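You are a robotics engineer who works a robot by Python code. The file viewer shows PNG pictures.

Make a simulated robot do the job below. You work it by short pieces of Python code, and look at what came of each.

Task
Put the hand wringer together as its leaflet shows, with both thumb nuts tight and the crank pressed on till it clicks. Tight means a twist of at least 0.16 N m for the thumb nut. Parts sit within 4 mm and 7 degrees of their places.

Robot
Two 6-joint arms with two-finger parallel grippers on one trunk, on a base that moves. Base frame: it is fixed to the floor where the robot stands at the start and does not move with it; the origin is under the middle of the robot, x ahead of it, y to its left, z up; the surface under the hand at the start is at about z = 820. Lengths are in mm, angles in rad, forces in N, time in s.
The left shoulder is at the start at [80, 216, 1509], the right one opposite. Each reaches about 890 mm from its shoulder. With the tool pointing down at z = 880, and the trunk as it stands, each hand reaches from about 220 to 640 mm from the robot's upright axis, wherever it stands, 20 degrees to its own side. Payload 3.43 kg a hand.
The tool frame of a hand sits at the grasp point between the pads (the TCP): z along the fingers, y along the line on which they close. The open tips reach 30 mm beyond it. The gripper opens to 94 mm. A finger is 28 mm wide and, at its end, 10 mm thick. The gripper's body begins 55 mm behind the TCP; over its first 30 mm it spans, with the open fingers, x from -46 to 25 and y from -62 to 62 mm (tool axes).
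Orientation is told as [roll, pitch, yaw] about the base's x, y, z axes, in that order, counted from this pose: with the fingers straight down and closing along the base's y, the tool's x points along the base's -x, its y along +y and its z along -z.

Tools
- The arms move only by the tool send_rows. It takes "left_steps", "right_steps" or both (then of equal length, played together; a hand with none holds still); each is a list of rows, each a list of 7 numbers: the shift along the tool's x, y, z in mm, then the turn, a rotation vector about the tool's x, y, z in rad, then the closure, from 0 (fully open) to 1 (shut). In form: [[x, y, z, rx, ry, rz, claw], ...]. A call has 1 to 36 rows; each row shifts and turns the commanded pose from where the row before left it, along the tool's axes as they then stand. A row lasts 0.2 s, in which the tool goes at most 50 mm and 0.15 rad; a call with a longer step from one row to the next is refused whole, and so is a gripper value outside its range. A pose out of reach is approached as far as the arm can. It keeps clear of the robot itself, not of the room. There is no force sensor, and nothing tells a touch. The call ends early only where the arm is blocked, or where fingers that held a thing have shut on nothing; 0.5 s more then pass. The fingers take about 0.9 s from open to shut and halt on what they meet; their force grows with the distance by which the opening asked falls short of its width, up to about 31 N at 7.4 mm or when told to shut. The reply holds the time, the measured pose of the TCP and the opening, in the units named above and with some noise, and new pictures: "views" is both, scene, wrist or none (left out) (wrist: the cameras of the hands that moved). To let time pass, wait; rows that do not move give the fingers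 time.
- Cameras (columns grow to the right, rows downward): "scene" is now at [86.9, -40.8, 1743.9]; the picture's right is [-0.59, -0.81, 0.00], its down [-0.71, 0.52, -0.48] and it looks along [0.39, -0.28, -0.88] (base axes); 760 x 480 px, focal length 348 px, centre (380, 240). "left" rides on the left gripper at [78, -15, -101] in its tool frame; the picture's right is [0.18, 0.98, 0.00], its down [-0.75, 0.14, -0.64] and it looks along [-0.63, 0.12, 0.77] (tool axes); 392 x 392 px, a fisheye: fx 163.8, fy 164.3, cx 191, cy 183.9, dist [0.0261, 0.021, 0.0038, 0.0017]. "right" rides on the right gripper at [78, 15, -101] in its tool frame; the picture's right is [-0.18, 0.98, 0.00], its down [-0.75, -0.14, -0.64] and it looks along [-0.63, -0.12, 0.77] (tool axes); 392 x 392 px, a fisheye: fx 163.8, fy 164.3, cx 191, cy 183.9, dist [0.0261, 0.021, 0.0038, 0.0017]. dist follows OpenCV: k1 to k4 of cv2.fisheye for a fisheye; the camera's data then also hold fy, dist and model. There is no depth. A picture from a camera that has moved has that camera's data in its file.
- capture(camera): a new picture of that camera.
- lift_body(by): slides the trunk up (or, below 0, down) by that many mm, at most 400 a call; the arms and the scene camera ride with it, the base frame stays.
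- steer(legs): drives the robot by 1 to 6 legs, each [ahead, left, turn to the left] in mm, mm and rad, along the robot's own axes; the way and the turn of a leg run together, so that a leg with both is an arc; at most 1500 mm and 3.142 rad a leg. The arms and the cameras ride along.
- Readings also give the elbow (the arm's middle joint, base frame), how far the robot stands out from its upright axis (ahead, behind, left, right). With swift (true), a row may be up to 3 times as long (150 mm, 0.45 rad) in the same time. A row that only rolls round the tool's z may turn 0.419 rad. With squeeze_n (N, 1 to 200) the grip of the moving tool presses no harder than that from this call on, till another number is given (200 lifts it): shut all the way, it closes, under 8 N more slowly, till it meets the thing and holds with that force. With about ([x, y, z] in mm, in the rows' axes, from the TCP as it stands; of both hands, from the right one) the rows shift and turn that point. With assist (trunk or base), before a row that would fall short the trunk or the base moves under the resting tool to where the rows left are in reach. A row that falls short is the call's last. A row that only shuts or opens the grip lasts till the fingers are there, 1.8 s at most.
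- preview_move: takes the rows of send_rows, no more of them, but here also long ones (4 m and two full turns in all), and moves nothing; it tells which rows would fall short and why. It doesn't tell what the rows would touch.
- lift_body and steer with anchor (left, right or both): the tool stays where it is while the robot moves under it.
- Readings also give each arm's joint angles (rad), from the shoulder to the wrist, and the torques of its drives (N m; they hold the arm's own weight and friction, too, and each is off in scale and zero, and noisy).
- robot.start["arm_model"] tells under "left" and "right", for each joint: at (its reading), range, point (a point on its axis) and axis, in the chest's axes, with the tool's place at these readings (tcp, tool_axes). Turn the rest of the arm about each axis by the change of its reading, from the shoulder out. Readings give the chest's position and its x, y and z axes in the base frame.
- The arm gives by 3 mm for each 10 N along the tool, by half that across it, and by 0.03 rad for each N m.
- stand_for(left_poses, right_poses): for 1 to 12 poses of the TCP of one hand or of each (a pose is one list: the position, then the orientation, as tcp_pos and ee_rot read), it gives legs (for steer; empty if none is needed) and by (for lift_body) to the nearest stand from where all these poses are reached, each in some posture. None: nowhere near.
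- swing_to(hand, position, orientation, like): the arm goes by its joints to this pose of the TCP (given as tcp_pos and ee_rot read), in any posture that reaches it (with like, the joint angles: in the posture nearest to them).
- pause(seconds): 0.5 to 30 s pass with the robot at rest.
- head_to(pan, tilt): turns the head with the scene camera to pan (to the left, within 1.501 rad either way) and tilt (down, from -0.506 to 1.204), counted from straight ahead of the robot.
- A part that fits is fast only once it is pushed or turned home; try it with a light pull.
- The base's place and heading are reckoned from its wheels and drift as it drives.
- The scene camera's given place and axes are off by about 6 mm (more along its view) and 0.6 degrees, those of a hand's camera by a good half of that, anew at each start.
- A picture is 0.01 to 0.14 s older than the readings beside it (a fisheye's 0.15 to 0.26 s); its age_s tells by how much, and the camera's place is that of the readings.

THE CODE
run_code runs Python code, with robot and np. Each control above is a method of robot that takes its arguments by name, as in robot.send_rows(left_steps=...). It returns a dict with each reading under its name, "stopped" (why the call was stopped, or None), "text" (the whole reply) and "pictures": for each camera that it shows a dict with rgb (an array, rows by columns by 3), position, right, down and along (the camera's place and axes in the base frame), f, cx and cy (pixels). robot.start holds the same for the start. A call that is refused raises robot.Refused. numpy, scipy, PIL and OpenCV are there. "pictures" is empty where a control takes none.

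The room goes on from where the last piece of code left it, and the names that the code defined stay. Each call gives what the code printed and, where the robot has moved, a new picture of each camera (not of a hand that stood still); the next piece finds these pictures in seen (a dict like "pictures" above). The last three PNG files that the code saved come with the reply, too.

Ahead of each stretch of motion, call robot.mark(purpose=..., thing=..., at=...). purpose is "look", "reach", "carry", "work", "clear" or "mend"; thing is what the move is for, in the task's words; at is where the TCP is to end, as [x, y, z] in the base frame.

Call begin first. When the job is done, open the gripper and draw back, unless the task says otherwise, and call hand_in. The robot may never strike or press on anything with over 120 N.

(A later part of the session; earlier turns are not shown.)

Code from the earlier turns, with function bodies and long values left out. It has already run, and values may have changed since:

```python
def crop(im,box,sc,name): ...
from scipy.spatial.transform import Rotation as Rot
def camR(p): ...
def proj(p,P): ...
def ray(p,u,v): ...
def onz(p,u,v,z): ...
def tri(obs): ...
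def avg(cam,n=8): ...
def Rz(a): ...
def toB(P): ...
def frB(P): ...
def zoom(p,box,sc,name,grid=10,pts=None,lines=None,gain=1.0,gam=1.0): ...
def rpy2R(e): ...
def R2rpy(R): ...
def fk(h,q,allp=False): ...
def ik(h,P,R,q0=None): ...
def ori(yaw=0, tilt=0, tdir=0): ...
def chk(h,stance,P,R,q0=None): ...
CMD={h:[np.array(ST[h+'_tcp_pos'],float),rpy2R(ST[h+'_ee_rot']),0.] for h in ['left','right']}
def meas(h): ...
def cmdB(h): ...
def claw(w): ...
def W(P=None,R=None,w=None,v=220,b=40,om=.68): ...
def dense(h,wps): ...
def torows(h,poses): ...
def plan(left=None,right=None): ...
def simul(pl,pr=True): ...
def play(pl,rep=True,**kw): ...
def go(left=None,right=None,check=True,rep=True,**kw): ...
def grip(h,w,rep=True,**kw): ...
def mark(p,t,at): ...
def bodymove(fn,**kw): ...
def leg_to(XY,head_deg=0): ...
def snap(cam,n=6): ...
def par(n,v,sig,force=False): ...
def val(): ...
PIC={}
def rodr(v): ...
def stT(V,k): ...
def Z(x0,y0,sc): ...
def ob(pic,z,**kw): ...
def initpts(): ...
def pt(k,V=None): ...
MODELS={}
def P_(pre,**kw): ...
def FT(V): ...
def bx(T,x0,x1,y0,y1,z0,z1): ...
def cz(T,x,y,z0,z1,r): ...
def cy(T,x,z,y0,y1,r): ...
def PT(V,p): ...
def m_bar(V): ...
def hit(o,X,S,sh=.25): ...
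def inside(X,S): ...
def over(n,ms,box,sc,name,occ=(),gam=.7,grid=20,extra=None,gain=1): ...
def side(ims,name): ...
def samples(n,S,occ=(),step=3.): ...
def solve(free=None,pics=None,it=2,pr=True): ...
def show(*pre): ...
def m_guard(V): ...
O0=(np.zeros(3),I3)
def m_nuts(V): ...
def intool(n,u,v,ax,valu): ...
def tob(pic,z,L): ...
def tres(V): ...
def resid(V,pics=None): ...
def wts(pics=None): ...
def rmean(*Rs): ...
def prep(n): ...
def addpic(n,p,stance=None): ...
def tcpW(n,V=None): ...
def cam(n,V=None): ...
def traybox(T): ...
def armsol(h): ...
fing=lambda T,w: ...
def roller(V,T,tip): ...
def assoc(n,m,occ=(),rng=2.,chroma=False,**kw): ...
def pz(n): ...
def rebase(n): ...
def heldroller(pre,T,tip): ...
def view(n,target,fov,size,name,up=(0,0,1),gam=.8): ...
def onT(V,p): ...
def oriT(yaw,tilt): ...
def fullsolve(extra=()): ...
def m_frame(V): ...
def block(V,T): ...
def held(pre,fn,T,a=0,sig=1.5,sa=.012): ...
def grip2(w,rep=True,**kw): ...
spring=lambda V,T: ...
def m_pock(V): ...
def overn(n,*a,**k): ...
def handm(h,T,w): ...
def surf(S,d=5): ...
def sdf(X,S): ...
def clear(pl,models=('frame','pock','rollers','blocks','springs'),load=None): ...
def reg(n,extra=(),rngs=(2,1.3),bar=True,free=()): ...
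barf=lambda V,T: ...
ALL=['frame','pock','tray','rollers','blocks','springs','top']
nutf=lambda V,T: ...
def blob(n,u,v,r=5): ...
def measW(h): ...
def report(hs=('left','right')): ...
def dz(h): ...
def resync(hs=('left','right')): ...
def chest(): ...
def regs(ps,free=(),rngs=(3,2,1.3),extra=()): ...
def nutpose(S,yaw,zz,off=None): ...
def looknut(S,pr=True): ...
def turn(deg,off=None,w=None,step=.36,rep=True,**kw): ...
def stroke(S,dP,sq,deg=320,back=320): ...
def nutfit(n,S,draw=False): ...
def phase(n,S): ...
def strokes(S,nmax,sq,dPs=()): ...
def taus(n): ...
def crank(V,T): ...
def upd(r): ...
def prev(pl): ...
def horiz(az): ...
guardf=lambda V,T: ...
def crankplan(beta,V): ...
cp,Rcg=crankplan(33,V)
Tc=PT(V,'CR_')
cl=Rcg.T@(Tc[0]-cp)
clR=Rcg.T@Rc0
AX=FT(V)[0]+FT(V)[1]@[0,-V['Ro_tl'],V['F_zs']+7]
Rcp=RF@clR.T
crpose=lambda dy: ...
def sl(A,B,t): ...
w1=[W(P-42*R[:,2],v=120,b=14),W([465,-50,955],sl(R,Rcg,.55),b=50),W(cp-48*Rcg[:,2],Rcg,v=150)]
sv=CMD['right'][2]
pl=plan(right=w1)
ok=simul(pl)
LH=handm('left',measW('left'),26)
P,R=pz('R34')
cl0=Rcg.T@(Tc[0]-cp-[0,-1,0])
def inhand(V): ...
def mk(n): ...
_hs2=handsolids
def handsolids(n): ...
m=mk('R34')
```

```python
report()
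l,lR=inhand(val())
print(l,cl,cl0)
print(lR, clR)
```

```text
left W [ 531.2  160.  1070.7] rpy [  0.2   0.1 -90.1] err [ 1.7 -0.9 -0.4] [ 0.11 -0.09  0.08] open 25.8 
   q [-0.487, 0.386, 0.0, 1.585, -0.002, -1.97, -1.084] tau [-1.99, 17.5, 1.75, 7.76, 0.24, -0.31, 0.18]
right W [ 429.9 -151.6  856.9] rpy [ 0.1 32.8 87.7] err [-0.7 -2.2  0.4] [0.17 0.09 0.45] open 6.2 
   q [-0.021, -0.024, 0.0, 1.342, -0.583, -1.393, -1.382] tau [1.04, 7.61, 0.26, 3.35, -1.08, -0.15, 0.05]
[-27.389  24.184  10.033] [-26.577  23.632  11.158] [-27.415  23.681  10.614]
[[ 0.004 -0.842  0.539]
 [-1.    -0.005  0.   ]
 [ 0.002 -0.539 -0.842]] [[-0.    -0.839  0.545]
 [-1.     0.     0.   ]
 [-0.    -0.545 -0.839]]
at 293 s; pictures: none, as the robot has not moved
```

```python
cl=np.array([-27.4,24.0,10.3])
V=val()
cp,Rc_=cmdB('right'); cp=toB(cp) if False else cp
print(cp, np.degrees(R2rpy(Rc_)))
print({k:round(v,2) for k,v in V.items() if k.startswith('CK_') or k.startswith('CH_')})
print(AX, crpose(-5), crpose(17), np.degrees(R2rpy(Rcp)))
w2=[W(cp+[0,4,45],v=140,b=20),W([520,-170,930],sl(Rcg,Rcp,.5),b=50),W(crpose(-45)+[-15,0,3],Rcp,b=20),W(crpose(-6),v=70)]
pl=plan(None,w2); print(simul(pl)); 
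print(clear(pl,ALL,crank(V,(cl,clR))))
print(prev(pl))
for P,R,c in pl['right']: print(np.round(P),np.round(np.degrees(R2rpy(R))),c)
```

```text
[ 430.573 -149.385  856.485] [ 0.    33.    87.195]
{'CK_hr': np.float64(11.47), 'CK_hl': np.float64(26.49), 'CK_at': np.float64(6.55), 'CK_aw': np.float64(7.42), 'CK_L': np.float64(77.93), 'CK_gr': np.float64(10.18), 'CK_gl': np.float64(63.4), 'CK_ao': np.float64(0.42), 'CH_x': np.float64(-27.39), 'CH_y': np.float64(24.18), 'CH_z': np.float64(10.03), 'CH_ry': np.float64(0.01), 'CH_rx': np.float64(-0.0), 'CH_rz': np.float64(0.0)}
[635.476 -83.743 935.821] [ 611.928 -112.756  918.451] [611.928 -90.756 918.451] [  0.    -57.      0.031]
right 20 rows maxerr 0.0 at 1 qend [ 0.2   0.01  0.    1.3   0.49 -0.37 -0.57] qmin [-0.03 -0.05  0.    1.3  -0.58 -1.5  -1.42] qmax [ 0.36  0.01  0.    1.62  0.61 -0.37 -0.57] elbow low [ 127.  -45. 1145.]
True
right 20 {'table': (6.7, 1), 'frame': (28.3, 20), 'pock': (13.7, 20), 'rollers': (6.0, 20), 'guardP': (20.1, 20)}
None
every row is in reach
None
[ 431. -148.  870.] [ 0. 33. 87.] 1.0
[ 435. -147.  897.] [-2. 31. 85.] 1.0
[ 446. -150.  906.] [-6. 26. 78.] 1.0
[ 457. -153.  910.] [-10.  21.  73.] 1.0
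[ 469. -156.  914.] [-13.  16.  67.] 1.0
[ 480. -159.  917.] [-15.  10.  63.] 1.0
[ 492. -162.  921.] [-17.   4.  58.] 1.0
[ 503. -164.  924.] [-18.  -2.  54.] 1.0
[ 514. -165.  926.] [-19.  -8.  50.] 1.0
[ 524. -166.  927.] [-19. -15.  45.] 1.0
[ 535. -165.  927.] [-19. -21.  41.] 1.0
[ 545. -164.  927.] [-19. -27.  36.] 1.0
[ 555. -162.  926.] [-18. -33.  32.] 1.0
[ 565. -160.  925.] [-16. -39.  26.] 1.0
[ 574. -158.  924.] [-13. -45.  20.] 1.0
[ 584. -155.  923.] [ -8. -51.  12.] 1.0
[ 596. -147.  921.] [ -2. -56.   3.] 1.0
[ 605. -133.  920.] [  0. -57.   0.] 1.0
[ 609. -120.  919.] [  0. -57.   0.] 1.0
[ 612. -114.  918.] [  0. -57.   0.] 1.0
at 293 s; pictures: scene
```

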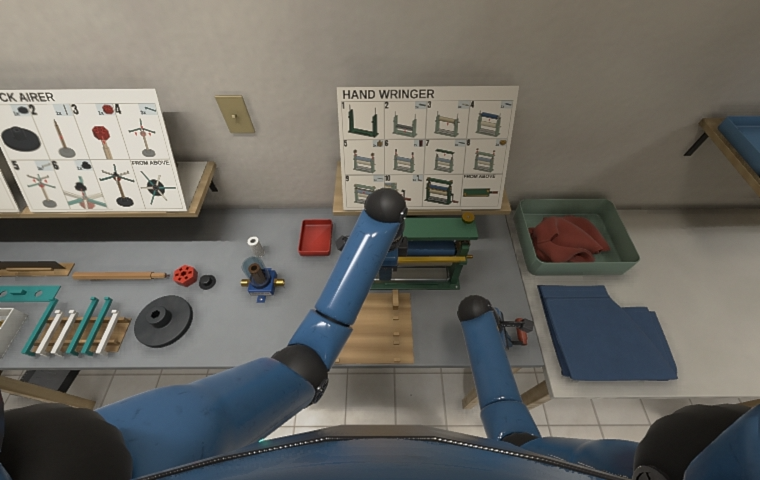

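```python
mark('carry','crank',crpose(-6))
r=go(right=w2)
addpic('R35',snap('right'));addpic('S23',snap('scene'))
regs(['R35'],extra=['guardP'] if 'guardP' not in ALL else [])
pz('R35');print(ALL)
zoom(PIC['R35'],(0,0,392,392),3,'a.png',grid=20,gam=.7)
```

```text
right W [ 611.8 -113.9  919.4] rpy [  0.2 -57.1  -0.2] err [-0.2 -0.1  0.9] [ 0.09 -0.07 -0.08] open 6.2 
   q [0.197, 0.01, 0.0, 1.311, 0.482, -0.374, -0.562] tau [1.32, 9.86, 0.15, 4.9, 0.37, 0.95, -0.02]
R35 tcp [ 611.29 -115.24  919.26] [  0.29 -57.11  -0.17]
['frame', 'pock', 'tray', 'rollers', 'blocks', 'springs', 'top', 'nutL', 'nutR', 'guardP']
at 297 s; pictures: scene, right, a.png
```

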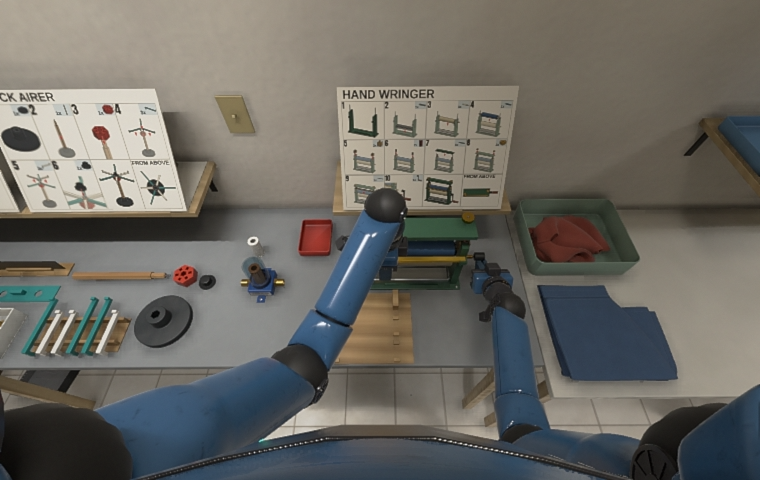

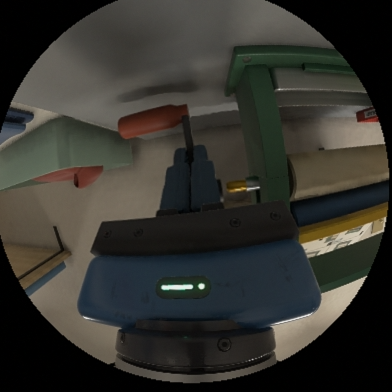

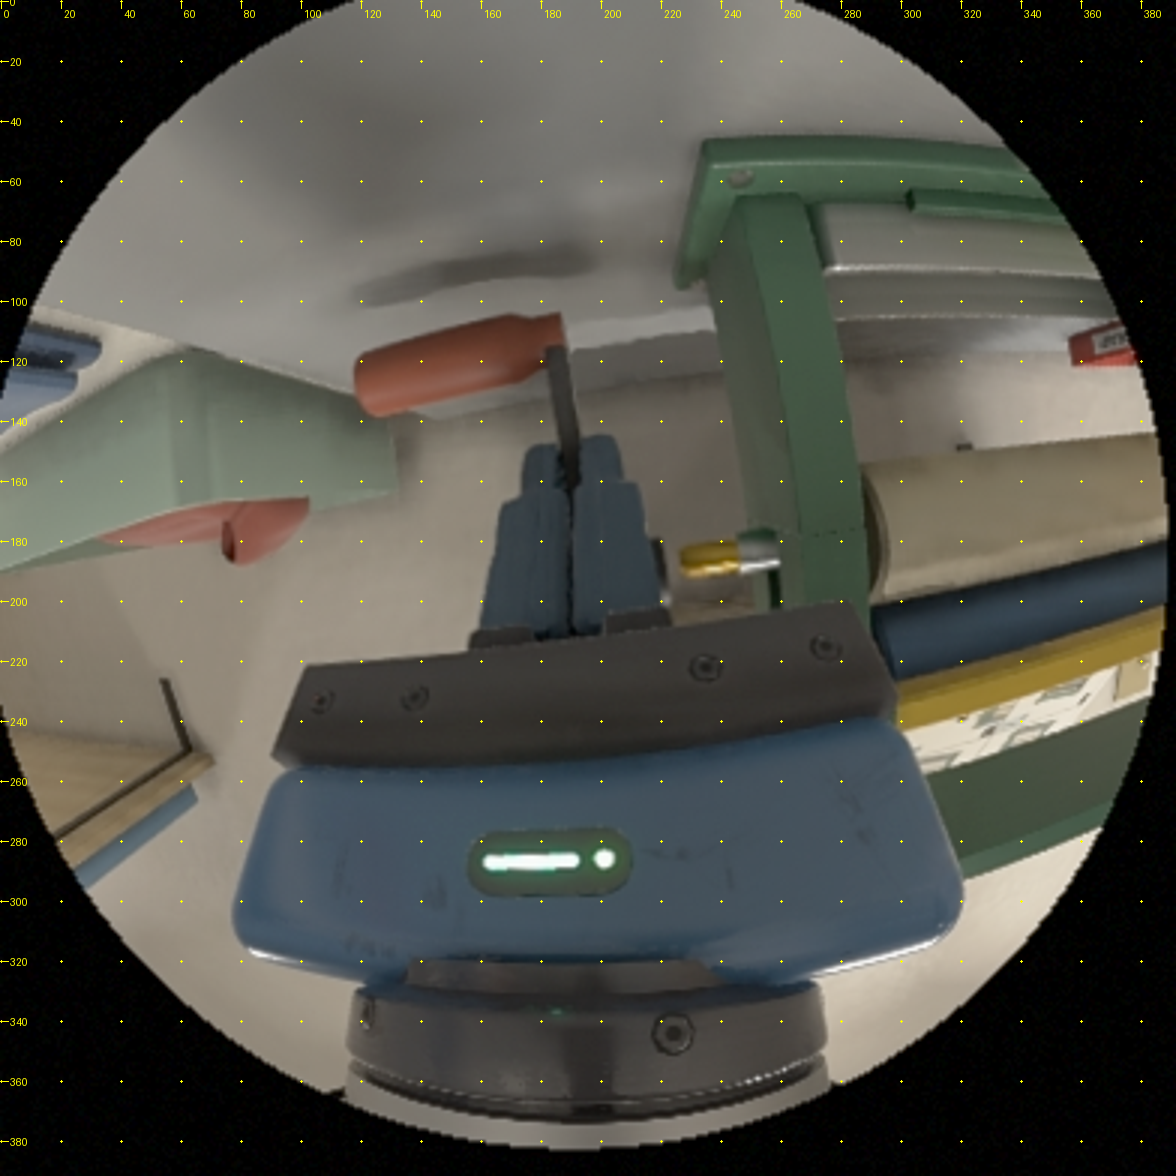

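```python
m=mk('R35')
A=over('R35',[m,'rollers','frame'],(105,90,305,230),6,'a.png',occ=[])
zoom(PIC['R35'],(195,160,275,220),14,'b.png',grid=10,gam=.6)
regs(['S23'])
over('S23',[m,'rollers','frame'],(440,225,530,295),12,'c.png',occ=['top'])
```

```text
at 297 s; pictures: a.png, b.png, c.png
```

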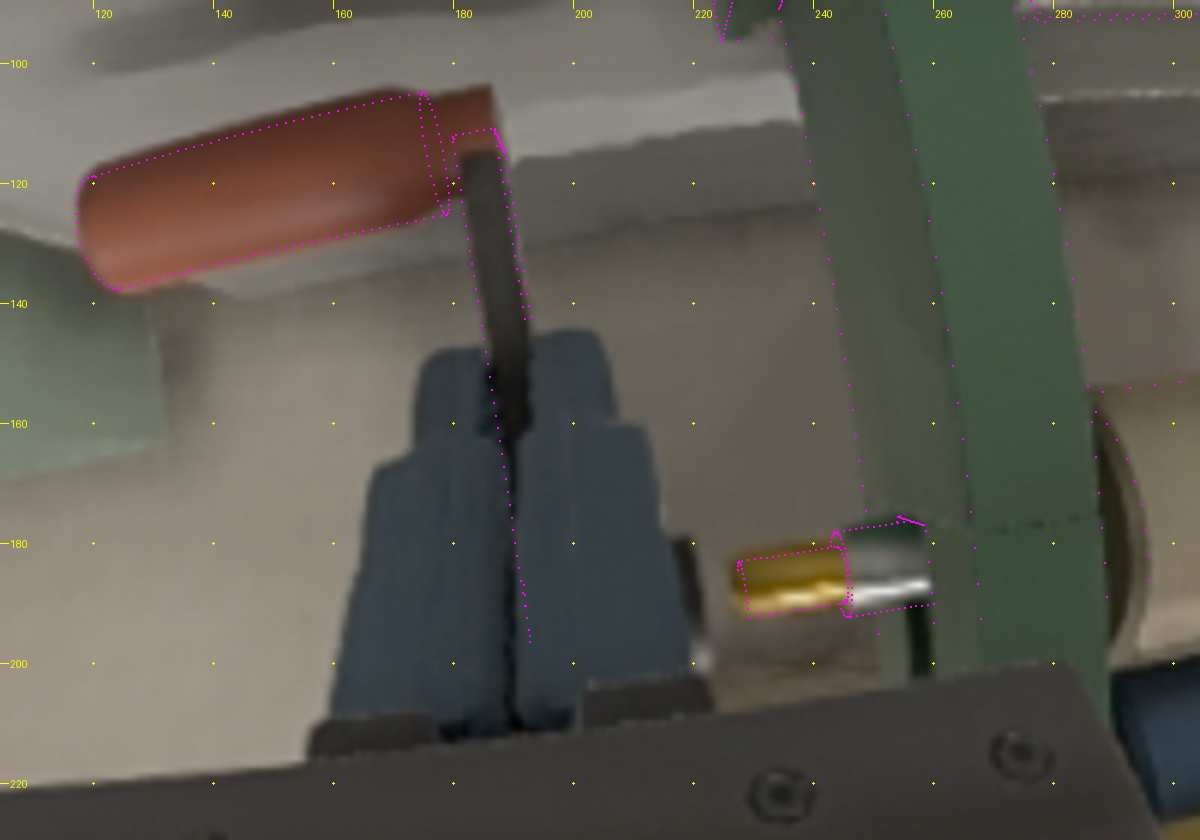

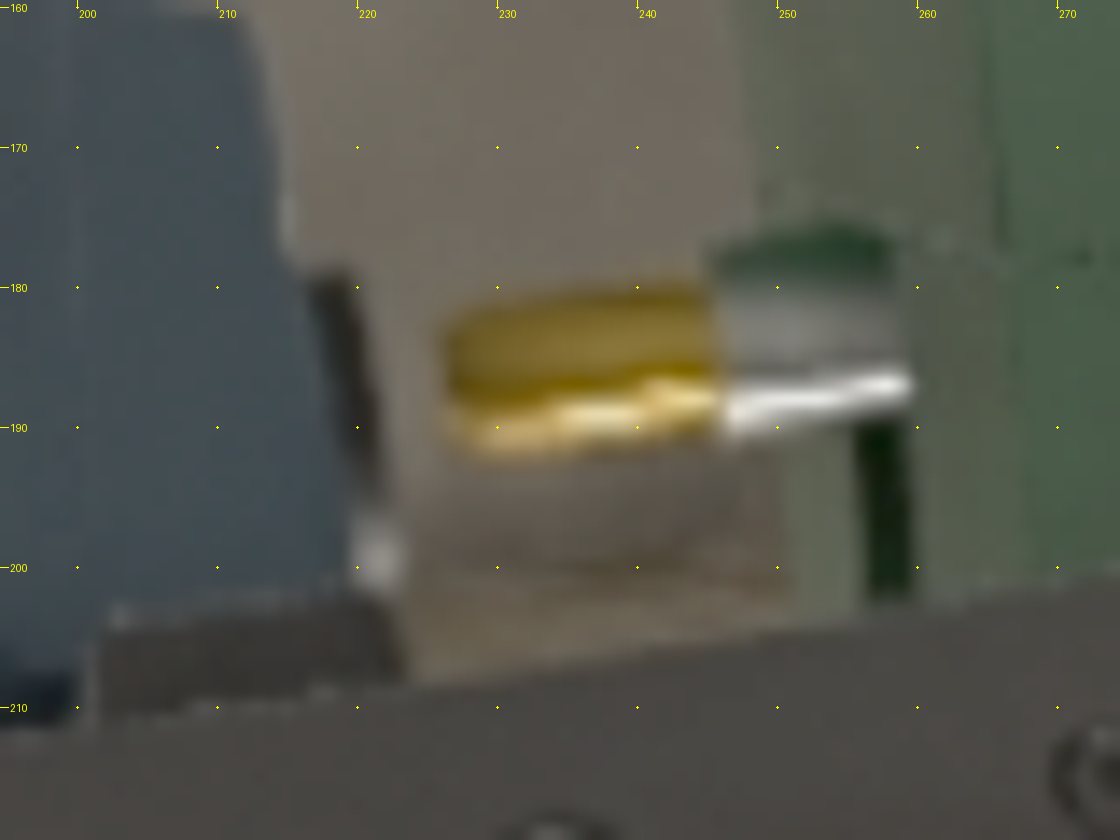

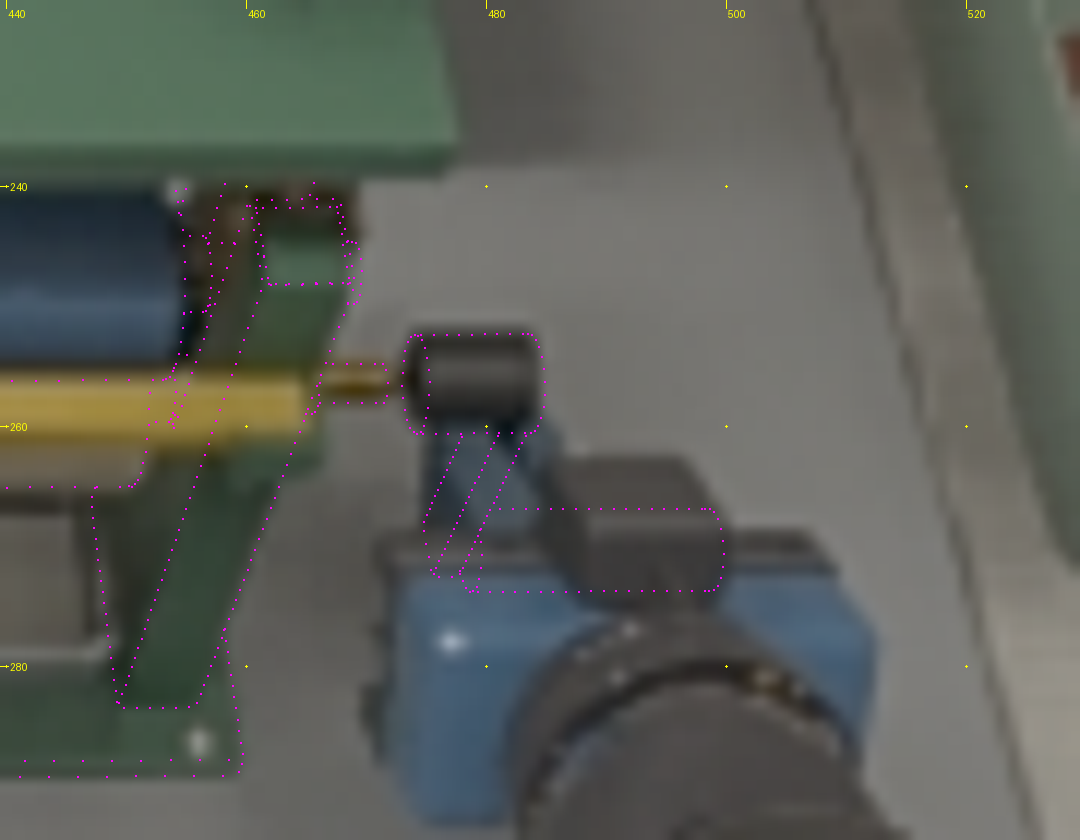

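```python
V=val();P,R=tcpW('R35');l,lR=inhand(V)
hub=P+R@l;print('hub',hub,'AX',AX)
c=cam('R35')
th=np.linspace(0,2*np.pi,73)
ring=lambda C,r:np.array([C+[r*np.cos(t),0,r*np.sin(t)] for t in th])
px=proj(c,ring(hub,11.47));print(px[px[:,1].argmin()],px[px[:,1].argmax()],proj(c,hub[None]))
print(proj(c,np.array([AX,AX+[0,-7,0],AX+[0,17,0],AX+[0,-7,1],AX+[1,-7,0]])))
cs=cam('S23');print(proj(cs,np.array([hub,hub+[1,0,0],hub+[0,0,1],AX])))
g=PIC['R35']['rgb'].astype(float).mean(-1)
np.set_printoptions(linewidth=200)
print(np.arange(213,226));
for v in range(175,206): print(v,np.round(g[v,213:226]).astype(int))
print(PIC['R35']['rgb'][177:196,236].T)
gs=PIC['S23']['rgb'].astype(float)
print(np.arange(248,265));print(np.round(gs[248:265,476:483].mean((1,2))));print(np.round(gs[248:265,467:471].mean(1)).T)
print(np.round(gs[248:265,474].mean(-1)),np.round(gs[248:265,473].mean(-1)))
```

```text
hub [634.556 -91.077 936.877] AX [635.476 -83.743 935.821]
[219.406 178.29 ] [222.827 202.049] [[221.1   190.165]]
[[228.344 187.811]
 [221.216 188.875]
 [245.382 185.219]
 [221.351 189.89 ]
 [221.127 188.702]]
[[474.151 256.515]
 [474.095 256.209]
 [474.229 256.326]
 [471.386 256.45 ]]
[213 214 215 216 217 218 219 220 221 222 223 224 225]
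175 [33 41 69 60 57 57 57 57 58 58 57 58 58]
176 [33 40 67 59 57 57 57 57 57 57 57 58 58]
177 [33 38 58 59 58 58 57 58 57 58 57 58 59]
178 [34 35 45 55 54 51 50 55 58 58 58 59 58]
179 [33 33 36 42 37 33 32 45 56 59 58 59 59]
180 [33 34 34 31 21 15 17 36 53 59 59 58 59]
181 [33 34 34 33 17 11 13 30 52 60 60 59 59]
182 [33 34 35 36 21 12 11 22 47 61 60 59 58]
183 [34 34 34 35 26 14 10 14 43 60 61 60 56]
184 [33 34 34 35 28 15 11 13 38 58 62 62 56]
185 [34 33 33 35 31 17 11 13 36 56 63 63 59]
186 [33 33 33 34 34 19 12 12 32 53 63 63 62]
187 [33 33 33 33 34 24 15 12 26 51 64 64 63]
188 [33 33 33 33 34 25 16 11 17 45 65 63 62]
189 [33 33 33 33 33 25 16 12 15 44 64 64 62]
190 [33 33 32 32 32 26 17 12 15 42 63 63 61]
191 [33 32 32 32 32 29 19 13 15 39 59 62 61]
192 [33 32 32 32 31 30 23 18 18 36 57 62 61]
193 [34 34 32 32 31 30 27 22 21 35 54 61 59]
194 [33 33 32 32 31 30 29 26 25 36 51 57 56]
195 [33 33 32 32 30 30 31 32 30 37 48 54 52]
196 [33 32 32 31 30 30 32 40 42 45 49 50 48]
197 [32 32 32 31 30 29 32 50 58 59 54 47 46]
198 [31 31 32 31 30 28 31 56 70 74 62 48 43]
199 [30 31 31 31 30 28 31 63 86 92 72 49 42]
200 [31 31 30 31 30 29 32 62 87 93 70 46 39]
201 [31 32 30 31 30 34 32 50 69 74 59 43 40]
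202 [36 37 33 33 28 29 25 29 37 47 47 41 40]
203 [31 31 27 27 23 22 20 19 18 27 37 41 41]
204 [21 22 21 21 21 20 20 19 17 20 33 42 43]
205 [20 20 20 20 20 19 20 19 18 19 29 41 45]
[[ 65  65  66  60  56  67  76  85  85  76  72 122 211 175 107  69  57  54  51]
 [ 59  59  58  50  43  50  57  64  64  55  50  97 184 148  86  55  49  48  45]
 [ 50  49  45  30  13  12  14  18  18   9   0  36 115  86  43  32  37  40  38]]
[248 249 250 251 252 253 254 255 256 257 258 259 260 261 262 263 264]
[86. 85. 86. 87. 49. 23. 31. 46. 42. 27. 19. 13. 19. 33. 36. 42. 43.]
[[63. 59. 60. 63. 67. 72. 76. 65. 81. 42. 52. 74. 71. 68. 68. 67. 66.]
 [71. 65. 66. 66. 69. 72. 71. 54. 68. 32. 48. 72. 71. 69. 68. 68. 66.]
 [62. 56. 58. 59. 62. 66. 58. 31. 38.  8. 33. 64. 65. 63. 62. 62. 61.]]
[87. 85. 85. 84. 58. 32. 19. 15.  8. 11. 21. 28. 49. 71. 69. 68. 68.] [87. 86. 80. 80. 78. 70. 53. 41. 25. 31. 51. 60. 71. 72. 68. 67. 65.]
at 297 s; pictures: none, as the robot has not moved
```

```python
p0,R0c=cmdB('right')
pA=p0+[0.6,0,-2.4]
mark('carry','crank',pA+[0,13,0])
r=go(right=[W(pA+[0,3,0],v=20,b=1),W(pA+[0,13,0],v=15)])
addpic('R36',snap('right'))
regs(['R36']);pz('R36')
zoom(PIC['R36'],(105,90,305,230),6,'a.png',grid=10,gam=.6)
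```

```text
right W [ 611.4 -102.   916.8] rpy [  0.2 -57.   -0.1] err [-1.1 -1.3  0.7] [0.12 0.05 0.09] open 6.2 
   q [0.162, 0.005, 0.0, 1.309, 0.415, -0.354, -0.482] tau [1.19, 9.6, 0.28, 4.4, 0.07, 1.0, 0.0]
R36 tcp [ 611.19 -102.43  917.46] [  0.21 -57.01  -0.16]
at 299 s; pictures: scene, right, a.png
```

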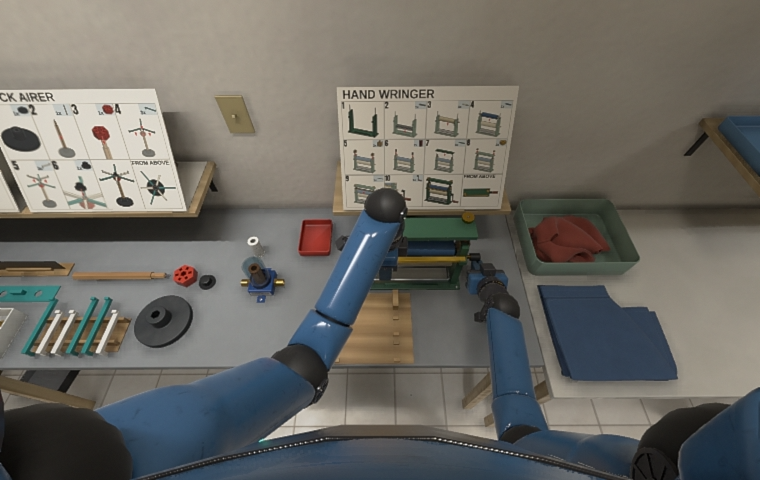

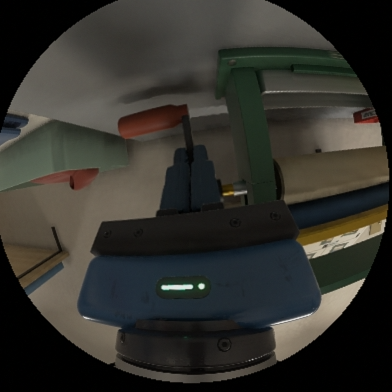

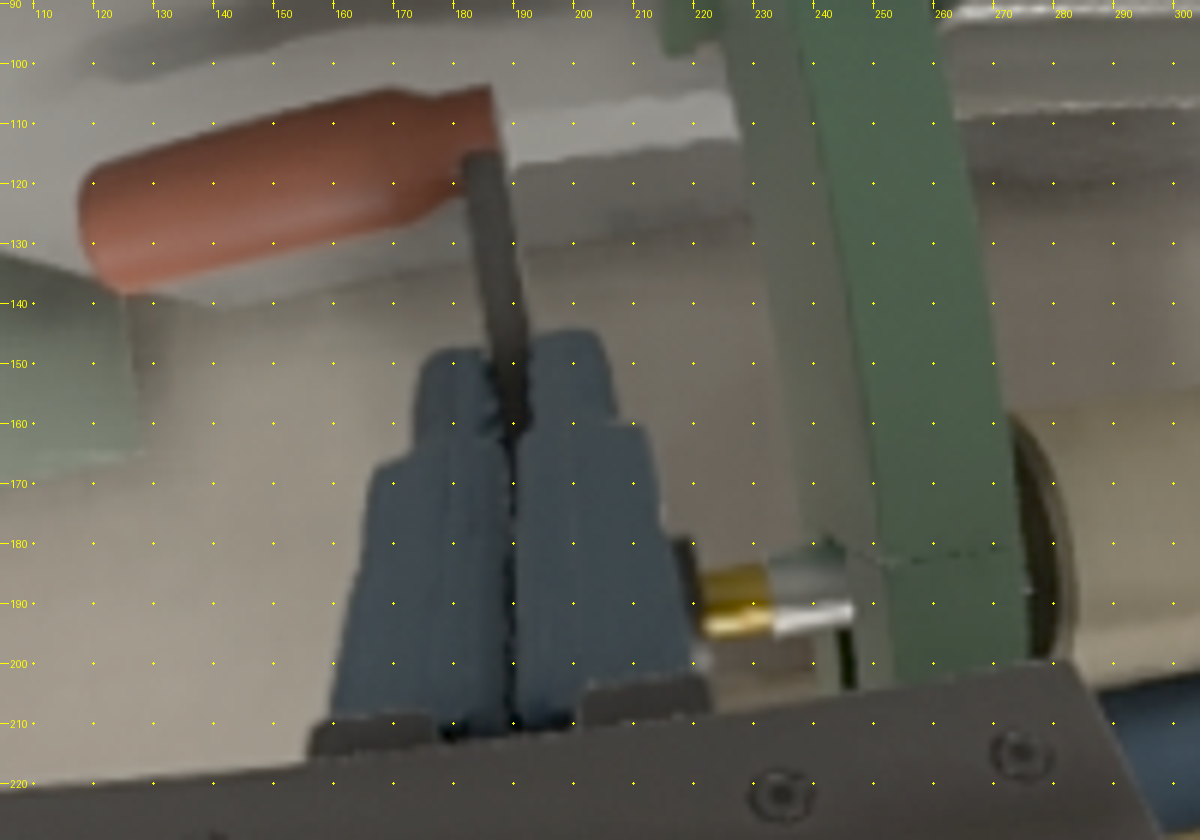

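```python
pB,_=cmdB('right')
mark('work','crank',pB+[0,16,0])
r=go(right=[W(pB+[0,16,0],v=14)])
addpic('R37',snap('right'))
regs(['R37']);pz('R37')
zoom(PIC['R37'],(105,90,305,230),6,'a.png',grid=10,gam=.6)
```

```text
right W [611.1 -90.6 916.7] rpy [ -0.  -57.   -0.2] err [-1.4 -5.8  0.6] [-0.   -0.01 -0.22] open 6.2 
   q [0.12, -0.002, 0.0, 1.316, 0.304, -0.339, -0.356] tau [-3.16, 8.66, -0.01, 4.13, 1.27, 0.28, -0.03]
R37 tcp [611.25 -91.23 917.48] [  0.08 -57.04  -0.31]
at 301 s; pictures: scene, right, a.png
```

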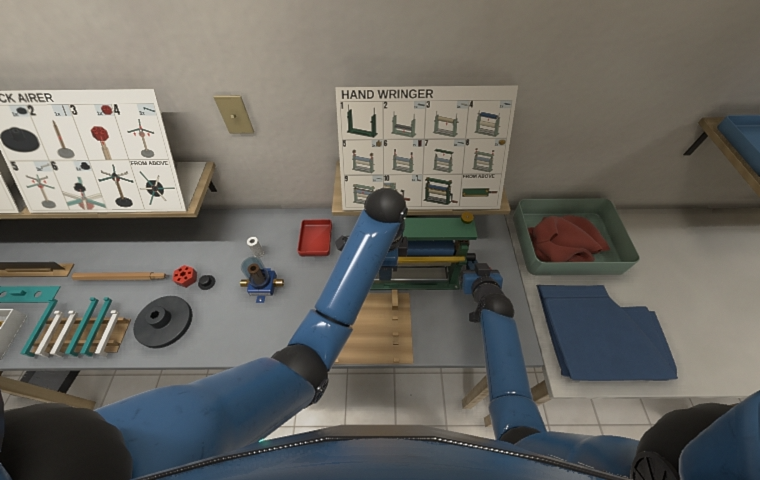

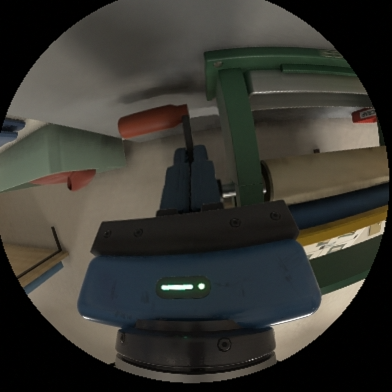

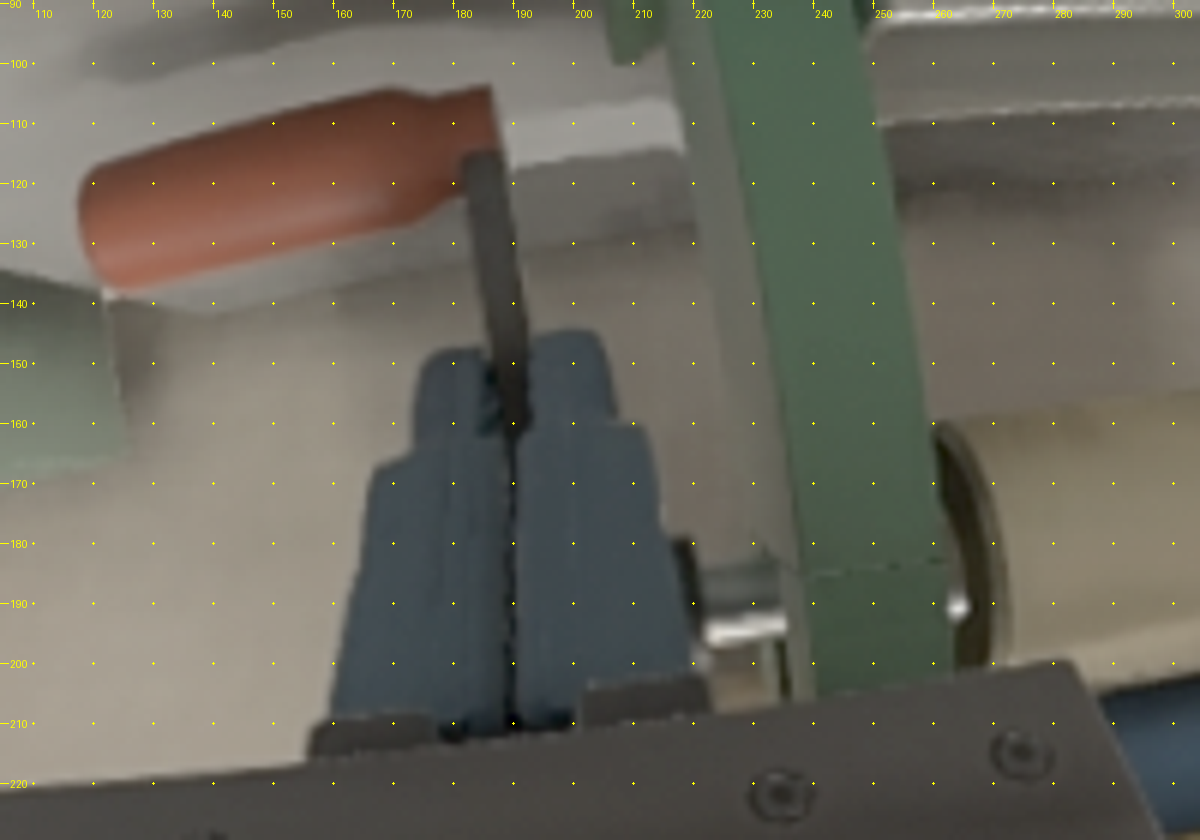

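```python
V=val();P,R=tcpW('R37')
Xl=surf(handm('right',O0,6.2));X=P+Xl@R.T
for k in ALL:
    d=sdf(X,MODELS[k](V));i=d.argmin();print(k,round(float(d.min()),1),np.round(X[i]),np.round(Xl[i]))
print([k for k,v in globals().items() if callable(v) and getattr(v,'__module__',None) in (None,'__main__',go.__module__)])
V=val()
over('R37',[mk('R37'),'rollers','frame'],(195,140,295,215),12,'a.png',occ=[])
addpic('S24',snap('scene'));zoom(PIC['S24'],(430,225,520,295),12,'b.png',grid=10,gam=.7)
```

```text
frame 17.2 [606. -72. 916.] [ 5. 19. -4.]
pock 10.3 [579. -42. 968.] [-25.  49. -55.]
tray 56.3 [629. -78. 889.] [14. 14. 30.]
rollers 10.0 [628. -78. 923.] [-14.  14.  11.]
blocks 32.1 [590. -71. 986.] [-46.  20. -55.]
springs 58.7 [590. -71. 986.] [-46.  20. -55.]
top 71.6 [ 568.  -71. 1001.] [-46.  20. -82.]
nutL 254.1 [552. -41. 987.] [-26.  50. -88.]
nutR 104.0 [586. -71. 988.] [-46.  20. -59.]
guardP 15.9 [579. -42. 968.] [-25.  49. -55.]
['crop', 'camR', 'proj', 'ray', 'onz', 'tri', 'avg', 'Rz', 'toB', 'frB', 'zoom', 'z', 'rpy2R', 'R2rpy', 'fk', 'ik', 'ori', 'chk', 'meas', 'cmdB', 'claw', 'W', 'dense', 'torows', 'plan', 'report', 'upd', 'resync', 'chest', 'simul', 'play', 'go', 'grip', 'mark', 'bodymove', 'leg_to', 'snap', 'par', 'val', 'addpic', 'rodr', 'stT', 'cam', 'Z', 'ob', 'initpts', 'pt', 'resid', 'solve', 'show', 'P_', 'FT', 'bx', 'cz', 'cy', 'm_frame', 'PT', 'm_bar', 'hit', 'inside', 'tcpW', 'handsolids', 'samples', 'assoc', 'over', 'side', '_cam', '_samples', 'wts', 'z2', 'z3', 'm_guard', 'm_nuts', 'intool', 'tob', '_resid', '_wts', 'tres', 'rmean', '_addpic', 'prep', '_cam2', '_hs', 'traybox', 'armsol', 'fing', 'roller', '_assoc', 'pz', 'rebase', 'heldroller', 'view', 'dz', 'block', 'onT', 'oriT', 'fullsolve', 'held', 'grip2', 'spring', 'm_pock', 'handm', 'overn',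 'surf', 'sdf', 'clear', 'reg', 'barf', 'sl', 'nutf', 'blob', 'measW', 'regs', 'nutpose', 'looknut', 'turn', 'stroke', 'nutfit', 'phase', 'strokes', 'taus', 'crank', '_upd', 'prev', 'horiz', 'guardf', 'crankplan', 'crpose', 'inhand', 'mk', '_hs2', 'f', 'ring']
at 301 s; pictures: a.png, b.png
```

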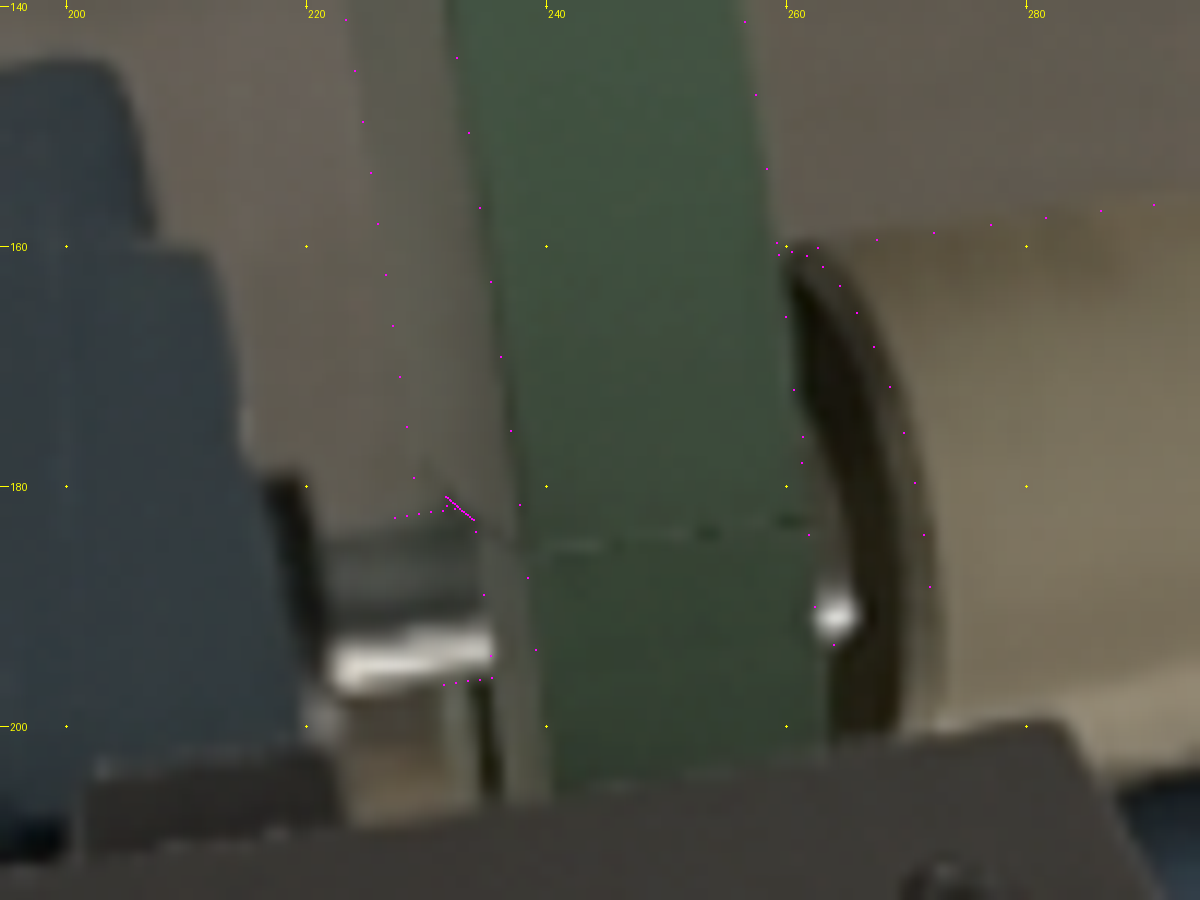

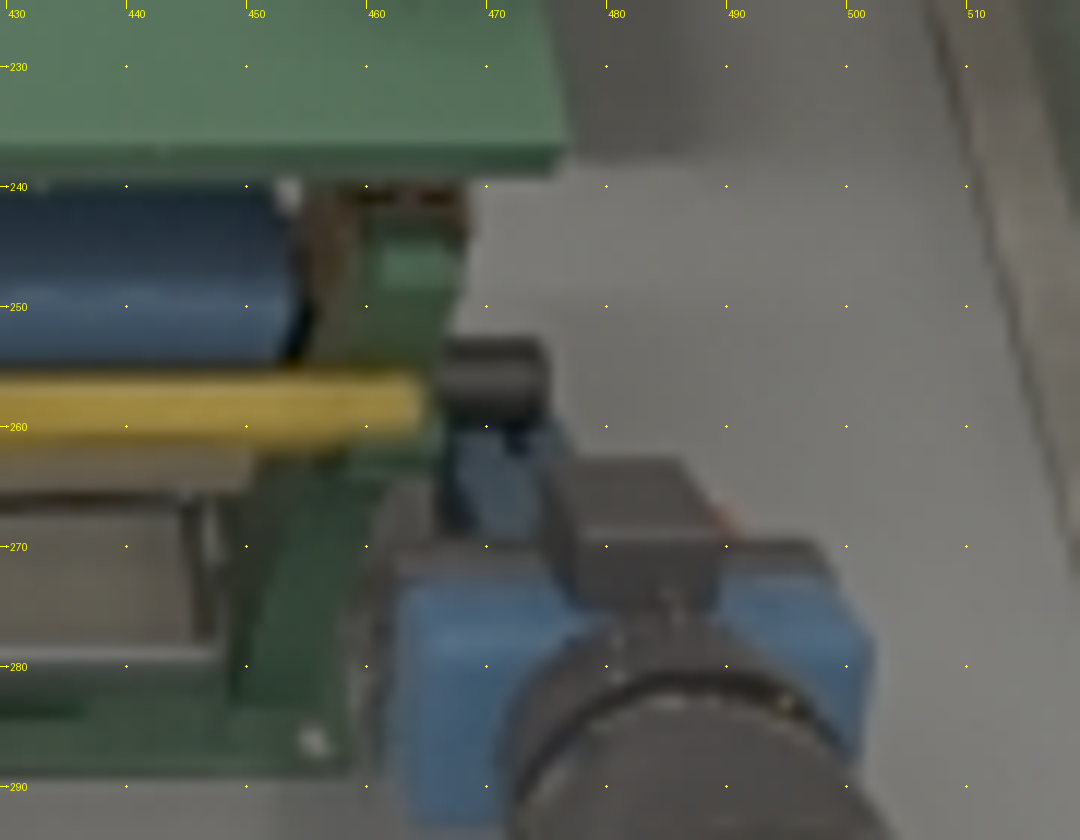

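```python
mark('work','crank',pB+[0,22,0])
r=go(right=[W(pB+[0,22,0],v=12)])
addpic('R38',snap('right'))
regs(['R38']);pz('R38')
zoom(PIC['R38'],(105,90,305,230),6,'a.png',grid=10,gam=.6)
over('R38',[mk('R38'),'rollers','frame'],(195,140,295,215),12,'b.png',occ=[])
```

```text
right W [610.9 -90.  916.7] rpy [ -0.3 -57.1  -0.5] err [ -1.6 -11.3   0.6] [-0.19 -0.12 -0.85] open 6.2 
   q [0.108, -0.003, 0.0, 1.319, 0.25, -0.332, -0.297] tau [-7.71, 6.67, 0.11, 4.33, 2.18, -0.25, 0.0]
R38 tcp [611.1  -90.83 917.28] [ -0.26 -57.13  -0.55]
at 302 s; pictures: scene, a.png, b.png
```

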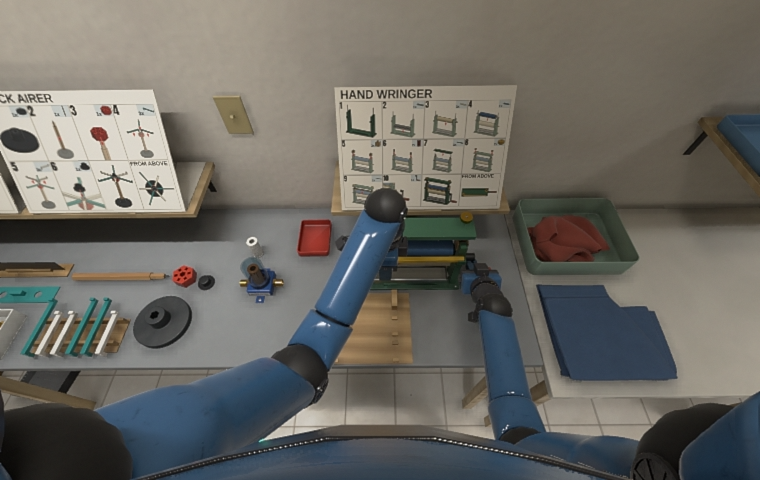

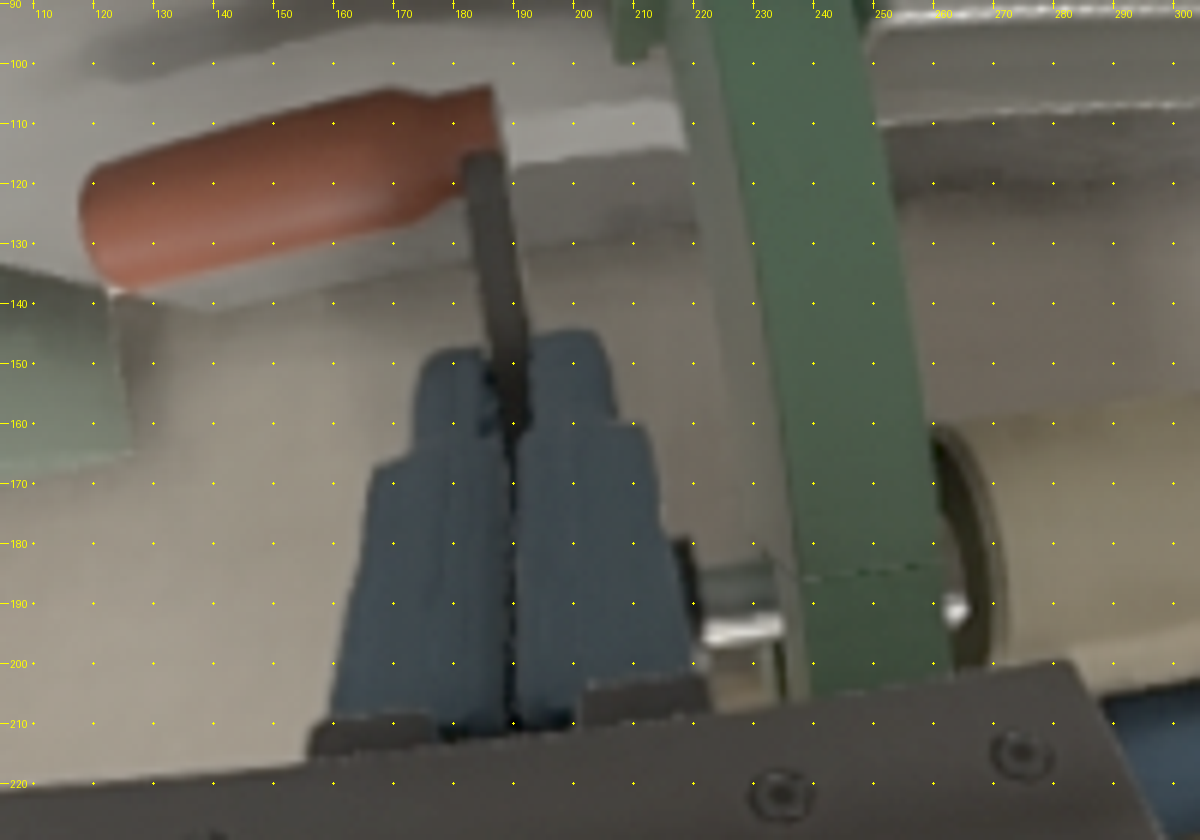

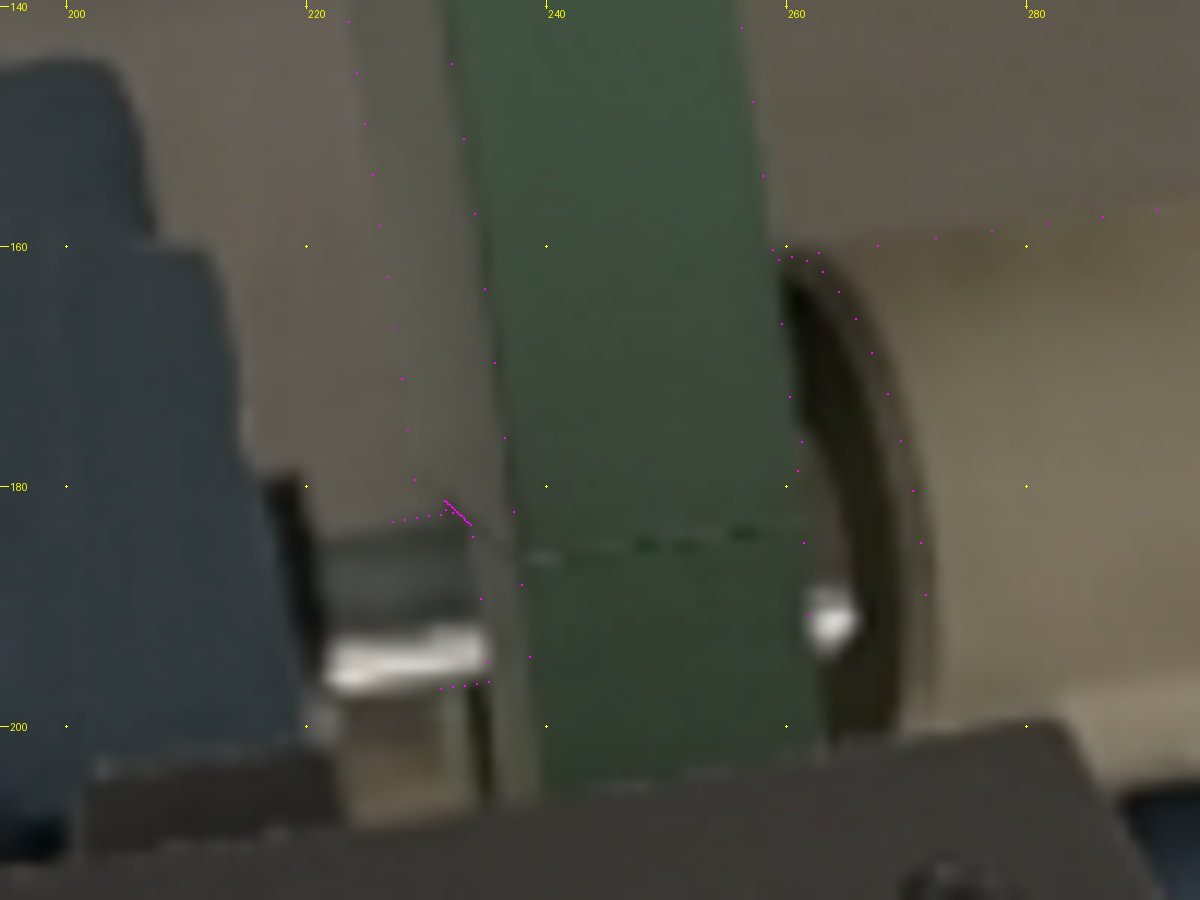

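```python
mark('work','crank',pB+[0,4.5,0])
r=go(right=[W(pB+[0,4.5,0],v=18)])
addpic('R39',snap('right'))
regs(['R39']);pz('R39')
zoom(PIC['R39'],(105,90,305,230),6,'a.png',grid=10,gam=.6)
over('R39',[mk('R39'),'rollers','frame'],(195,140,295,215),12,'b.png',occ=[])
```

```text
right W [610.8 -90.3 916.8] rpy [  0.3 -57.    0.3] err [-1.7  5.9  0.7] [0.16 0.05 0.48] open 6.2 
   q [0.143, 0.0, 0.0, 1.312, 0.391, -0.347, -0.45] tau [5.4, 8.99, 0.27, 4.12, -1.03, 1.62, -0.03]
R39 tcp [611.22 -90.88 917.23] [  0.32 -57.06   0.17]
at 303 s; pictures: scene, left, a.png, b.png
```

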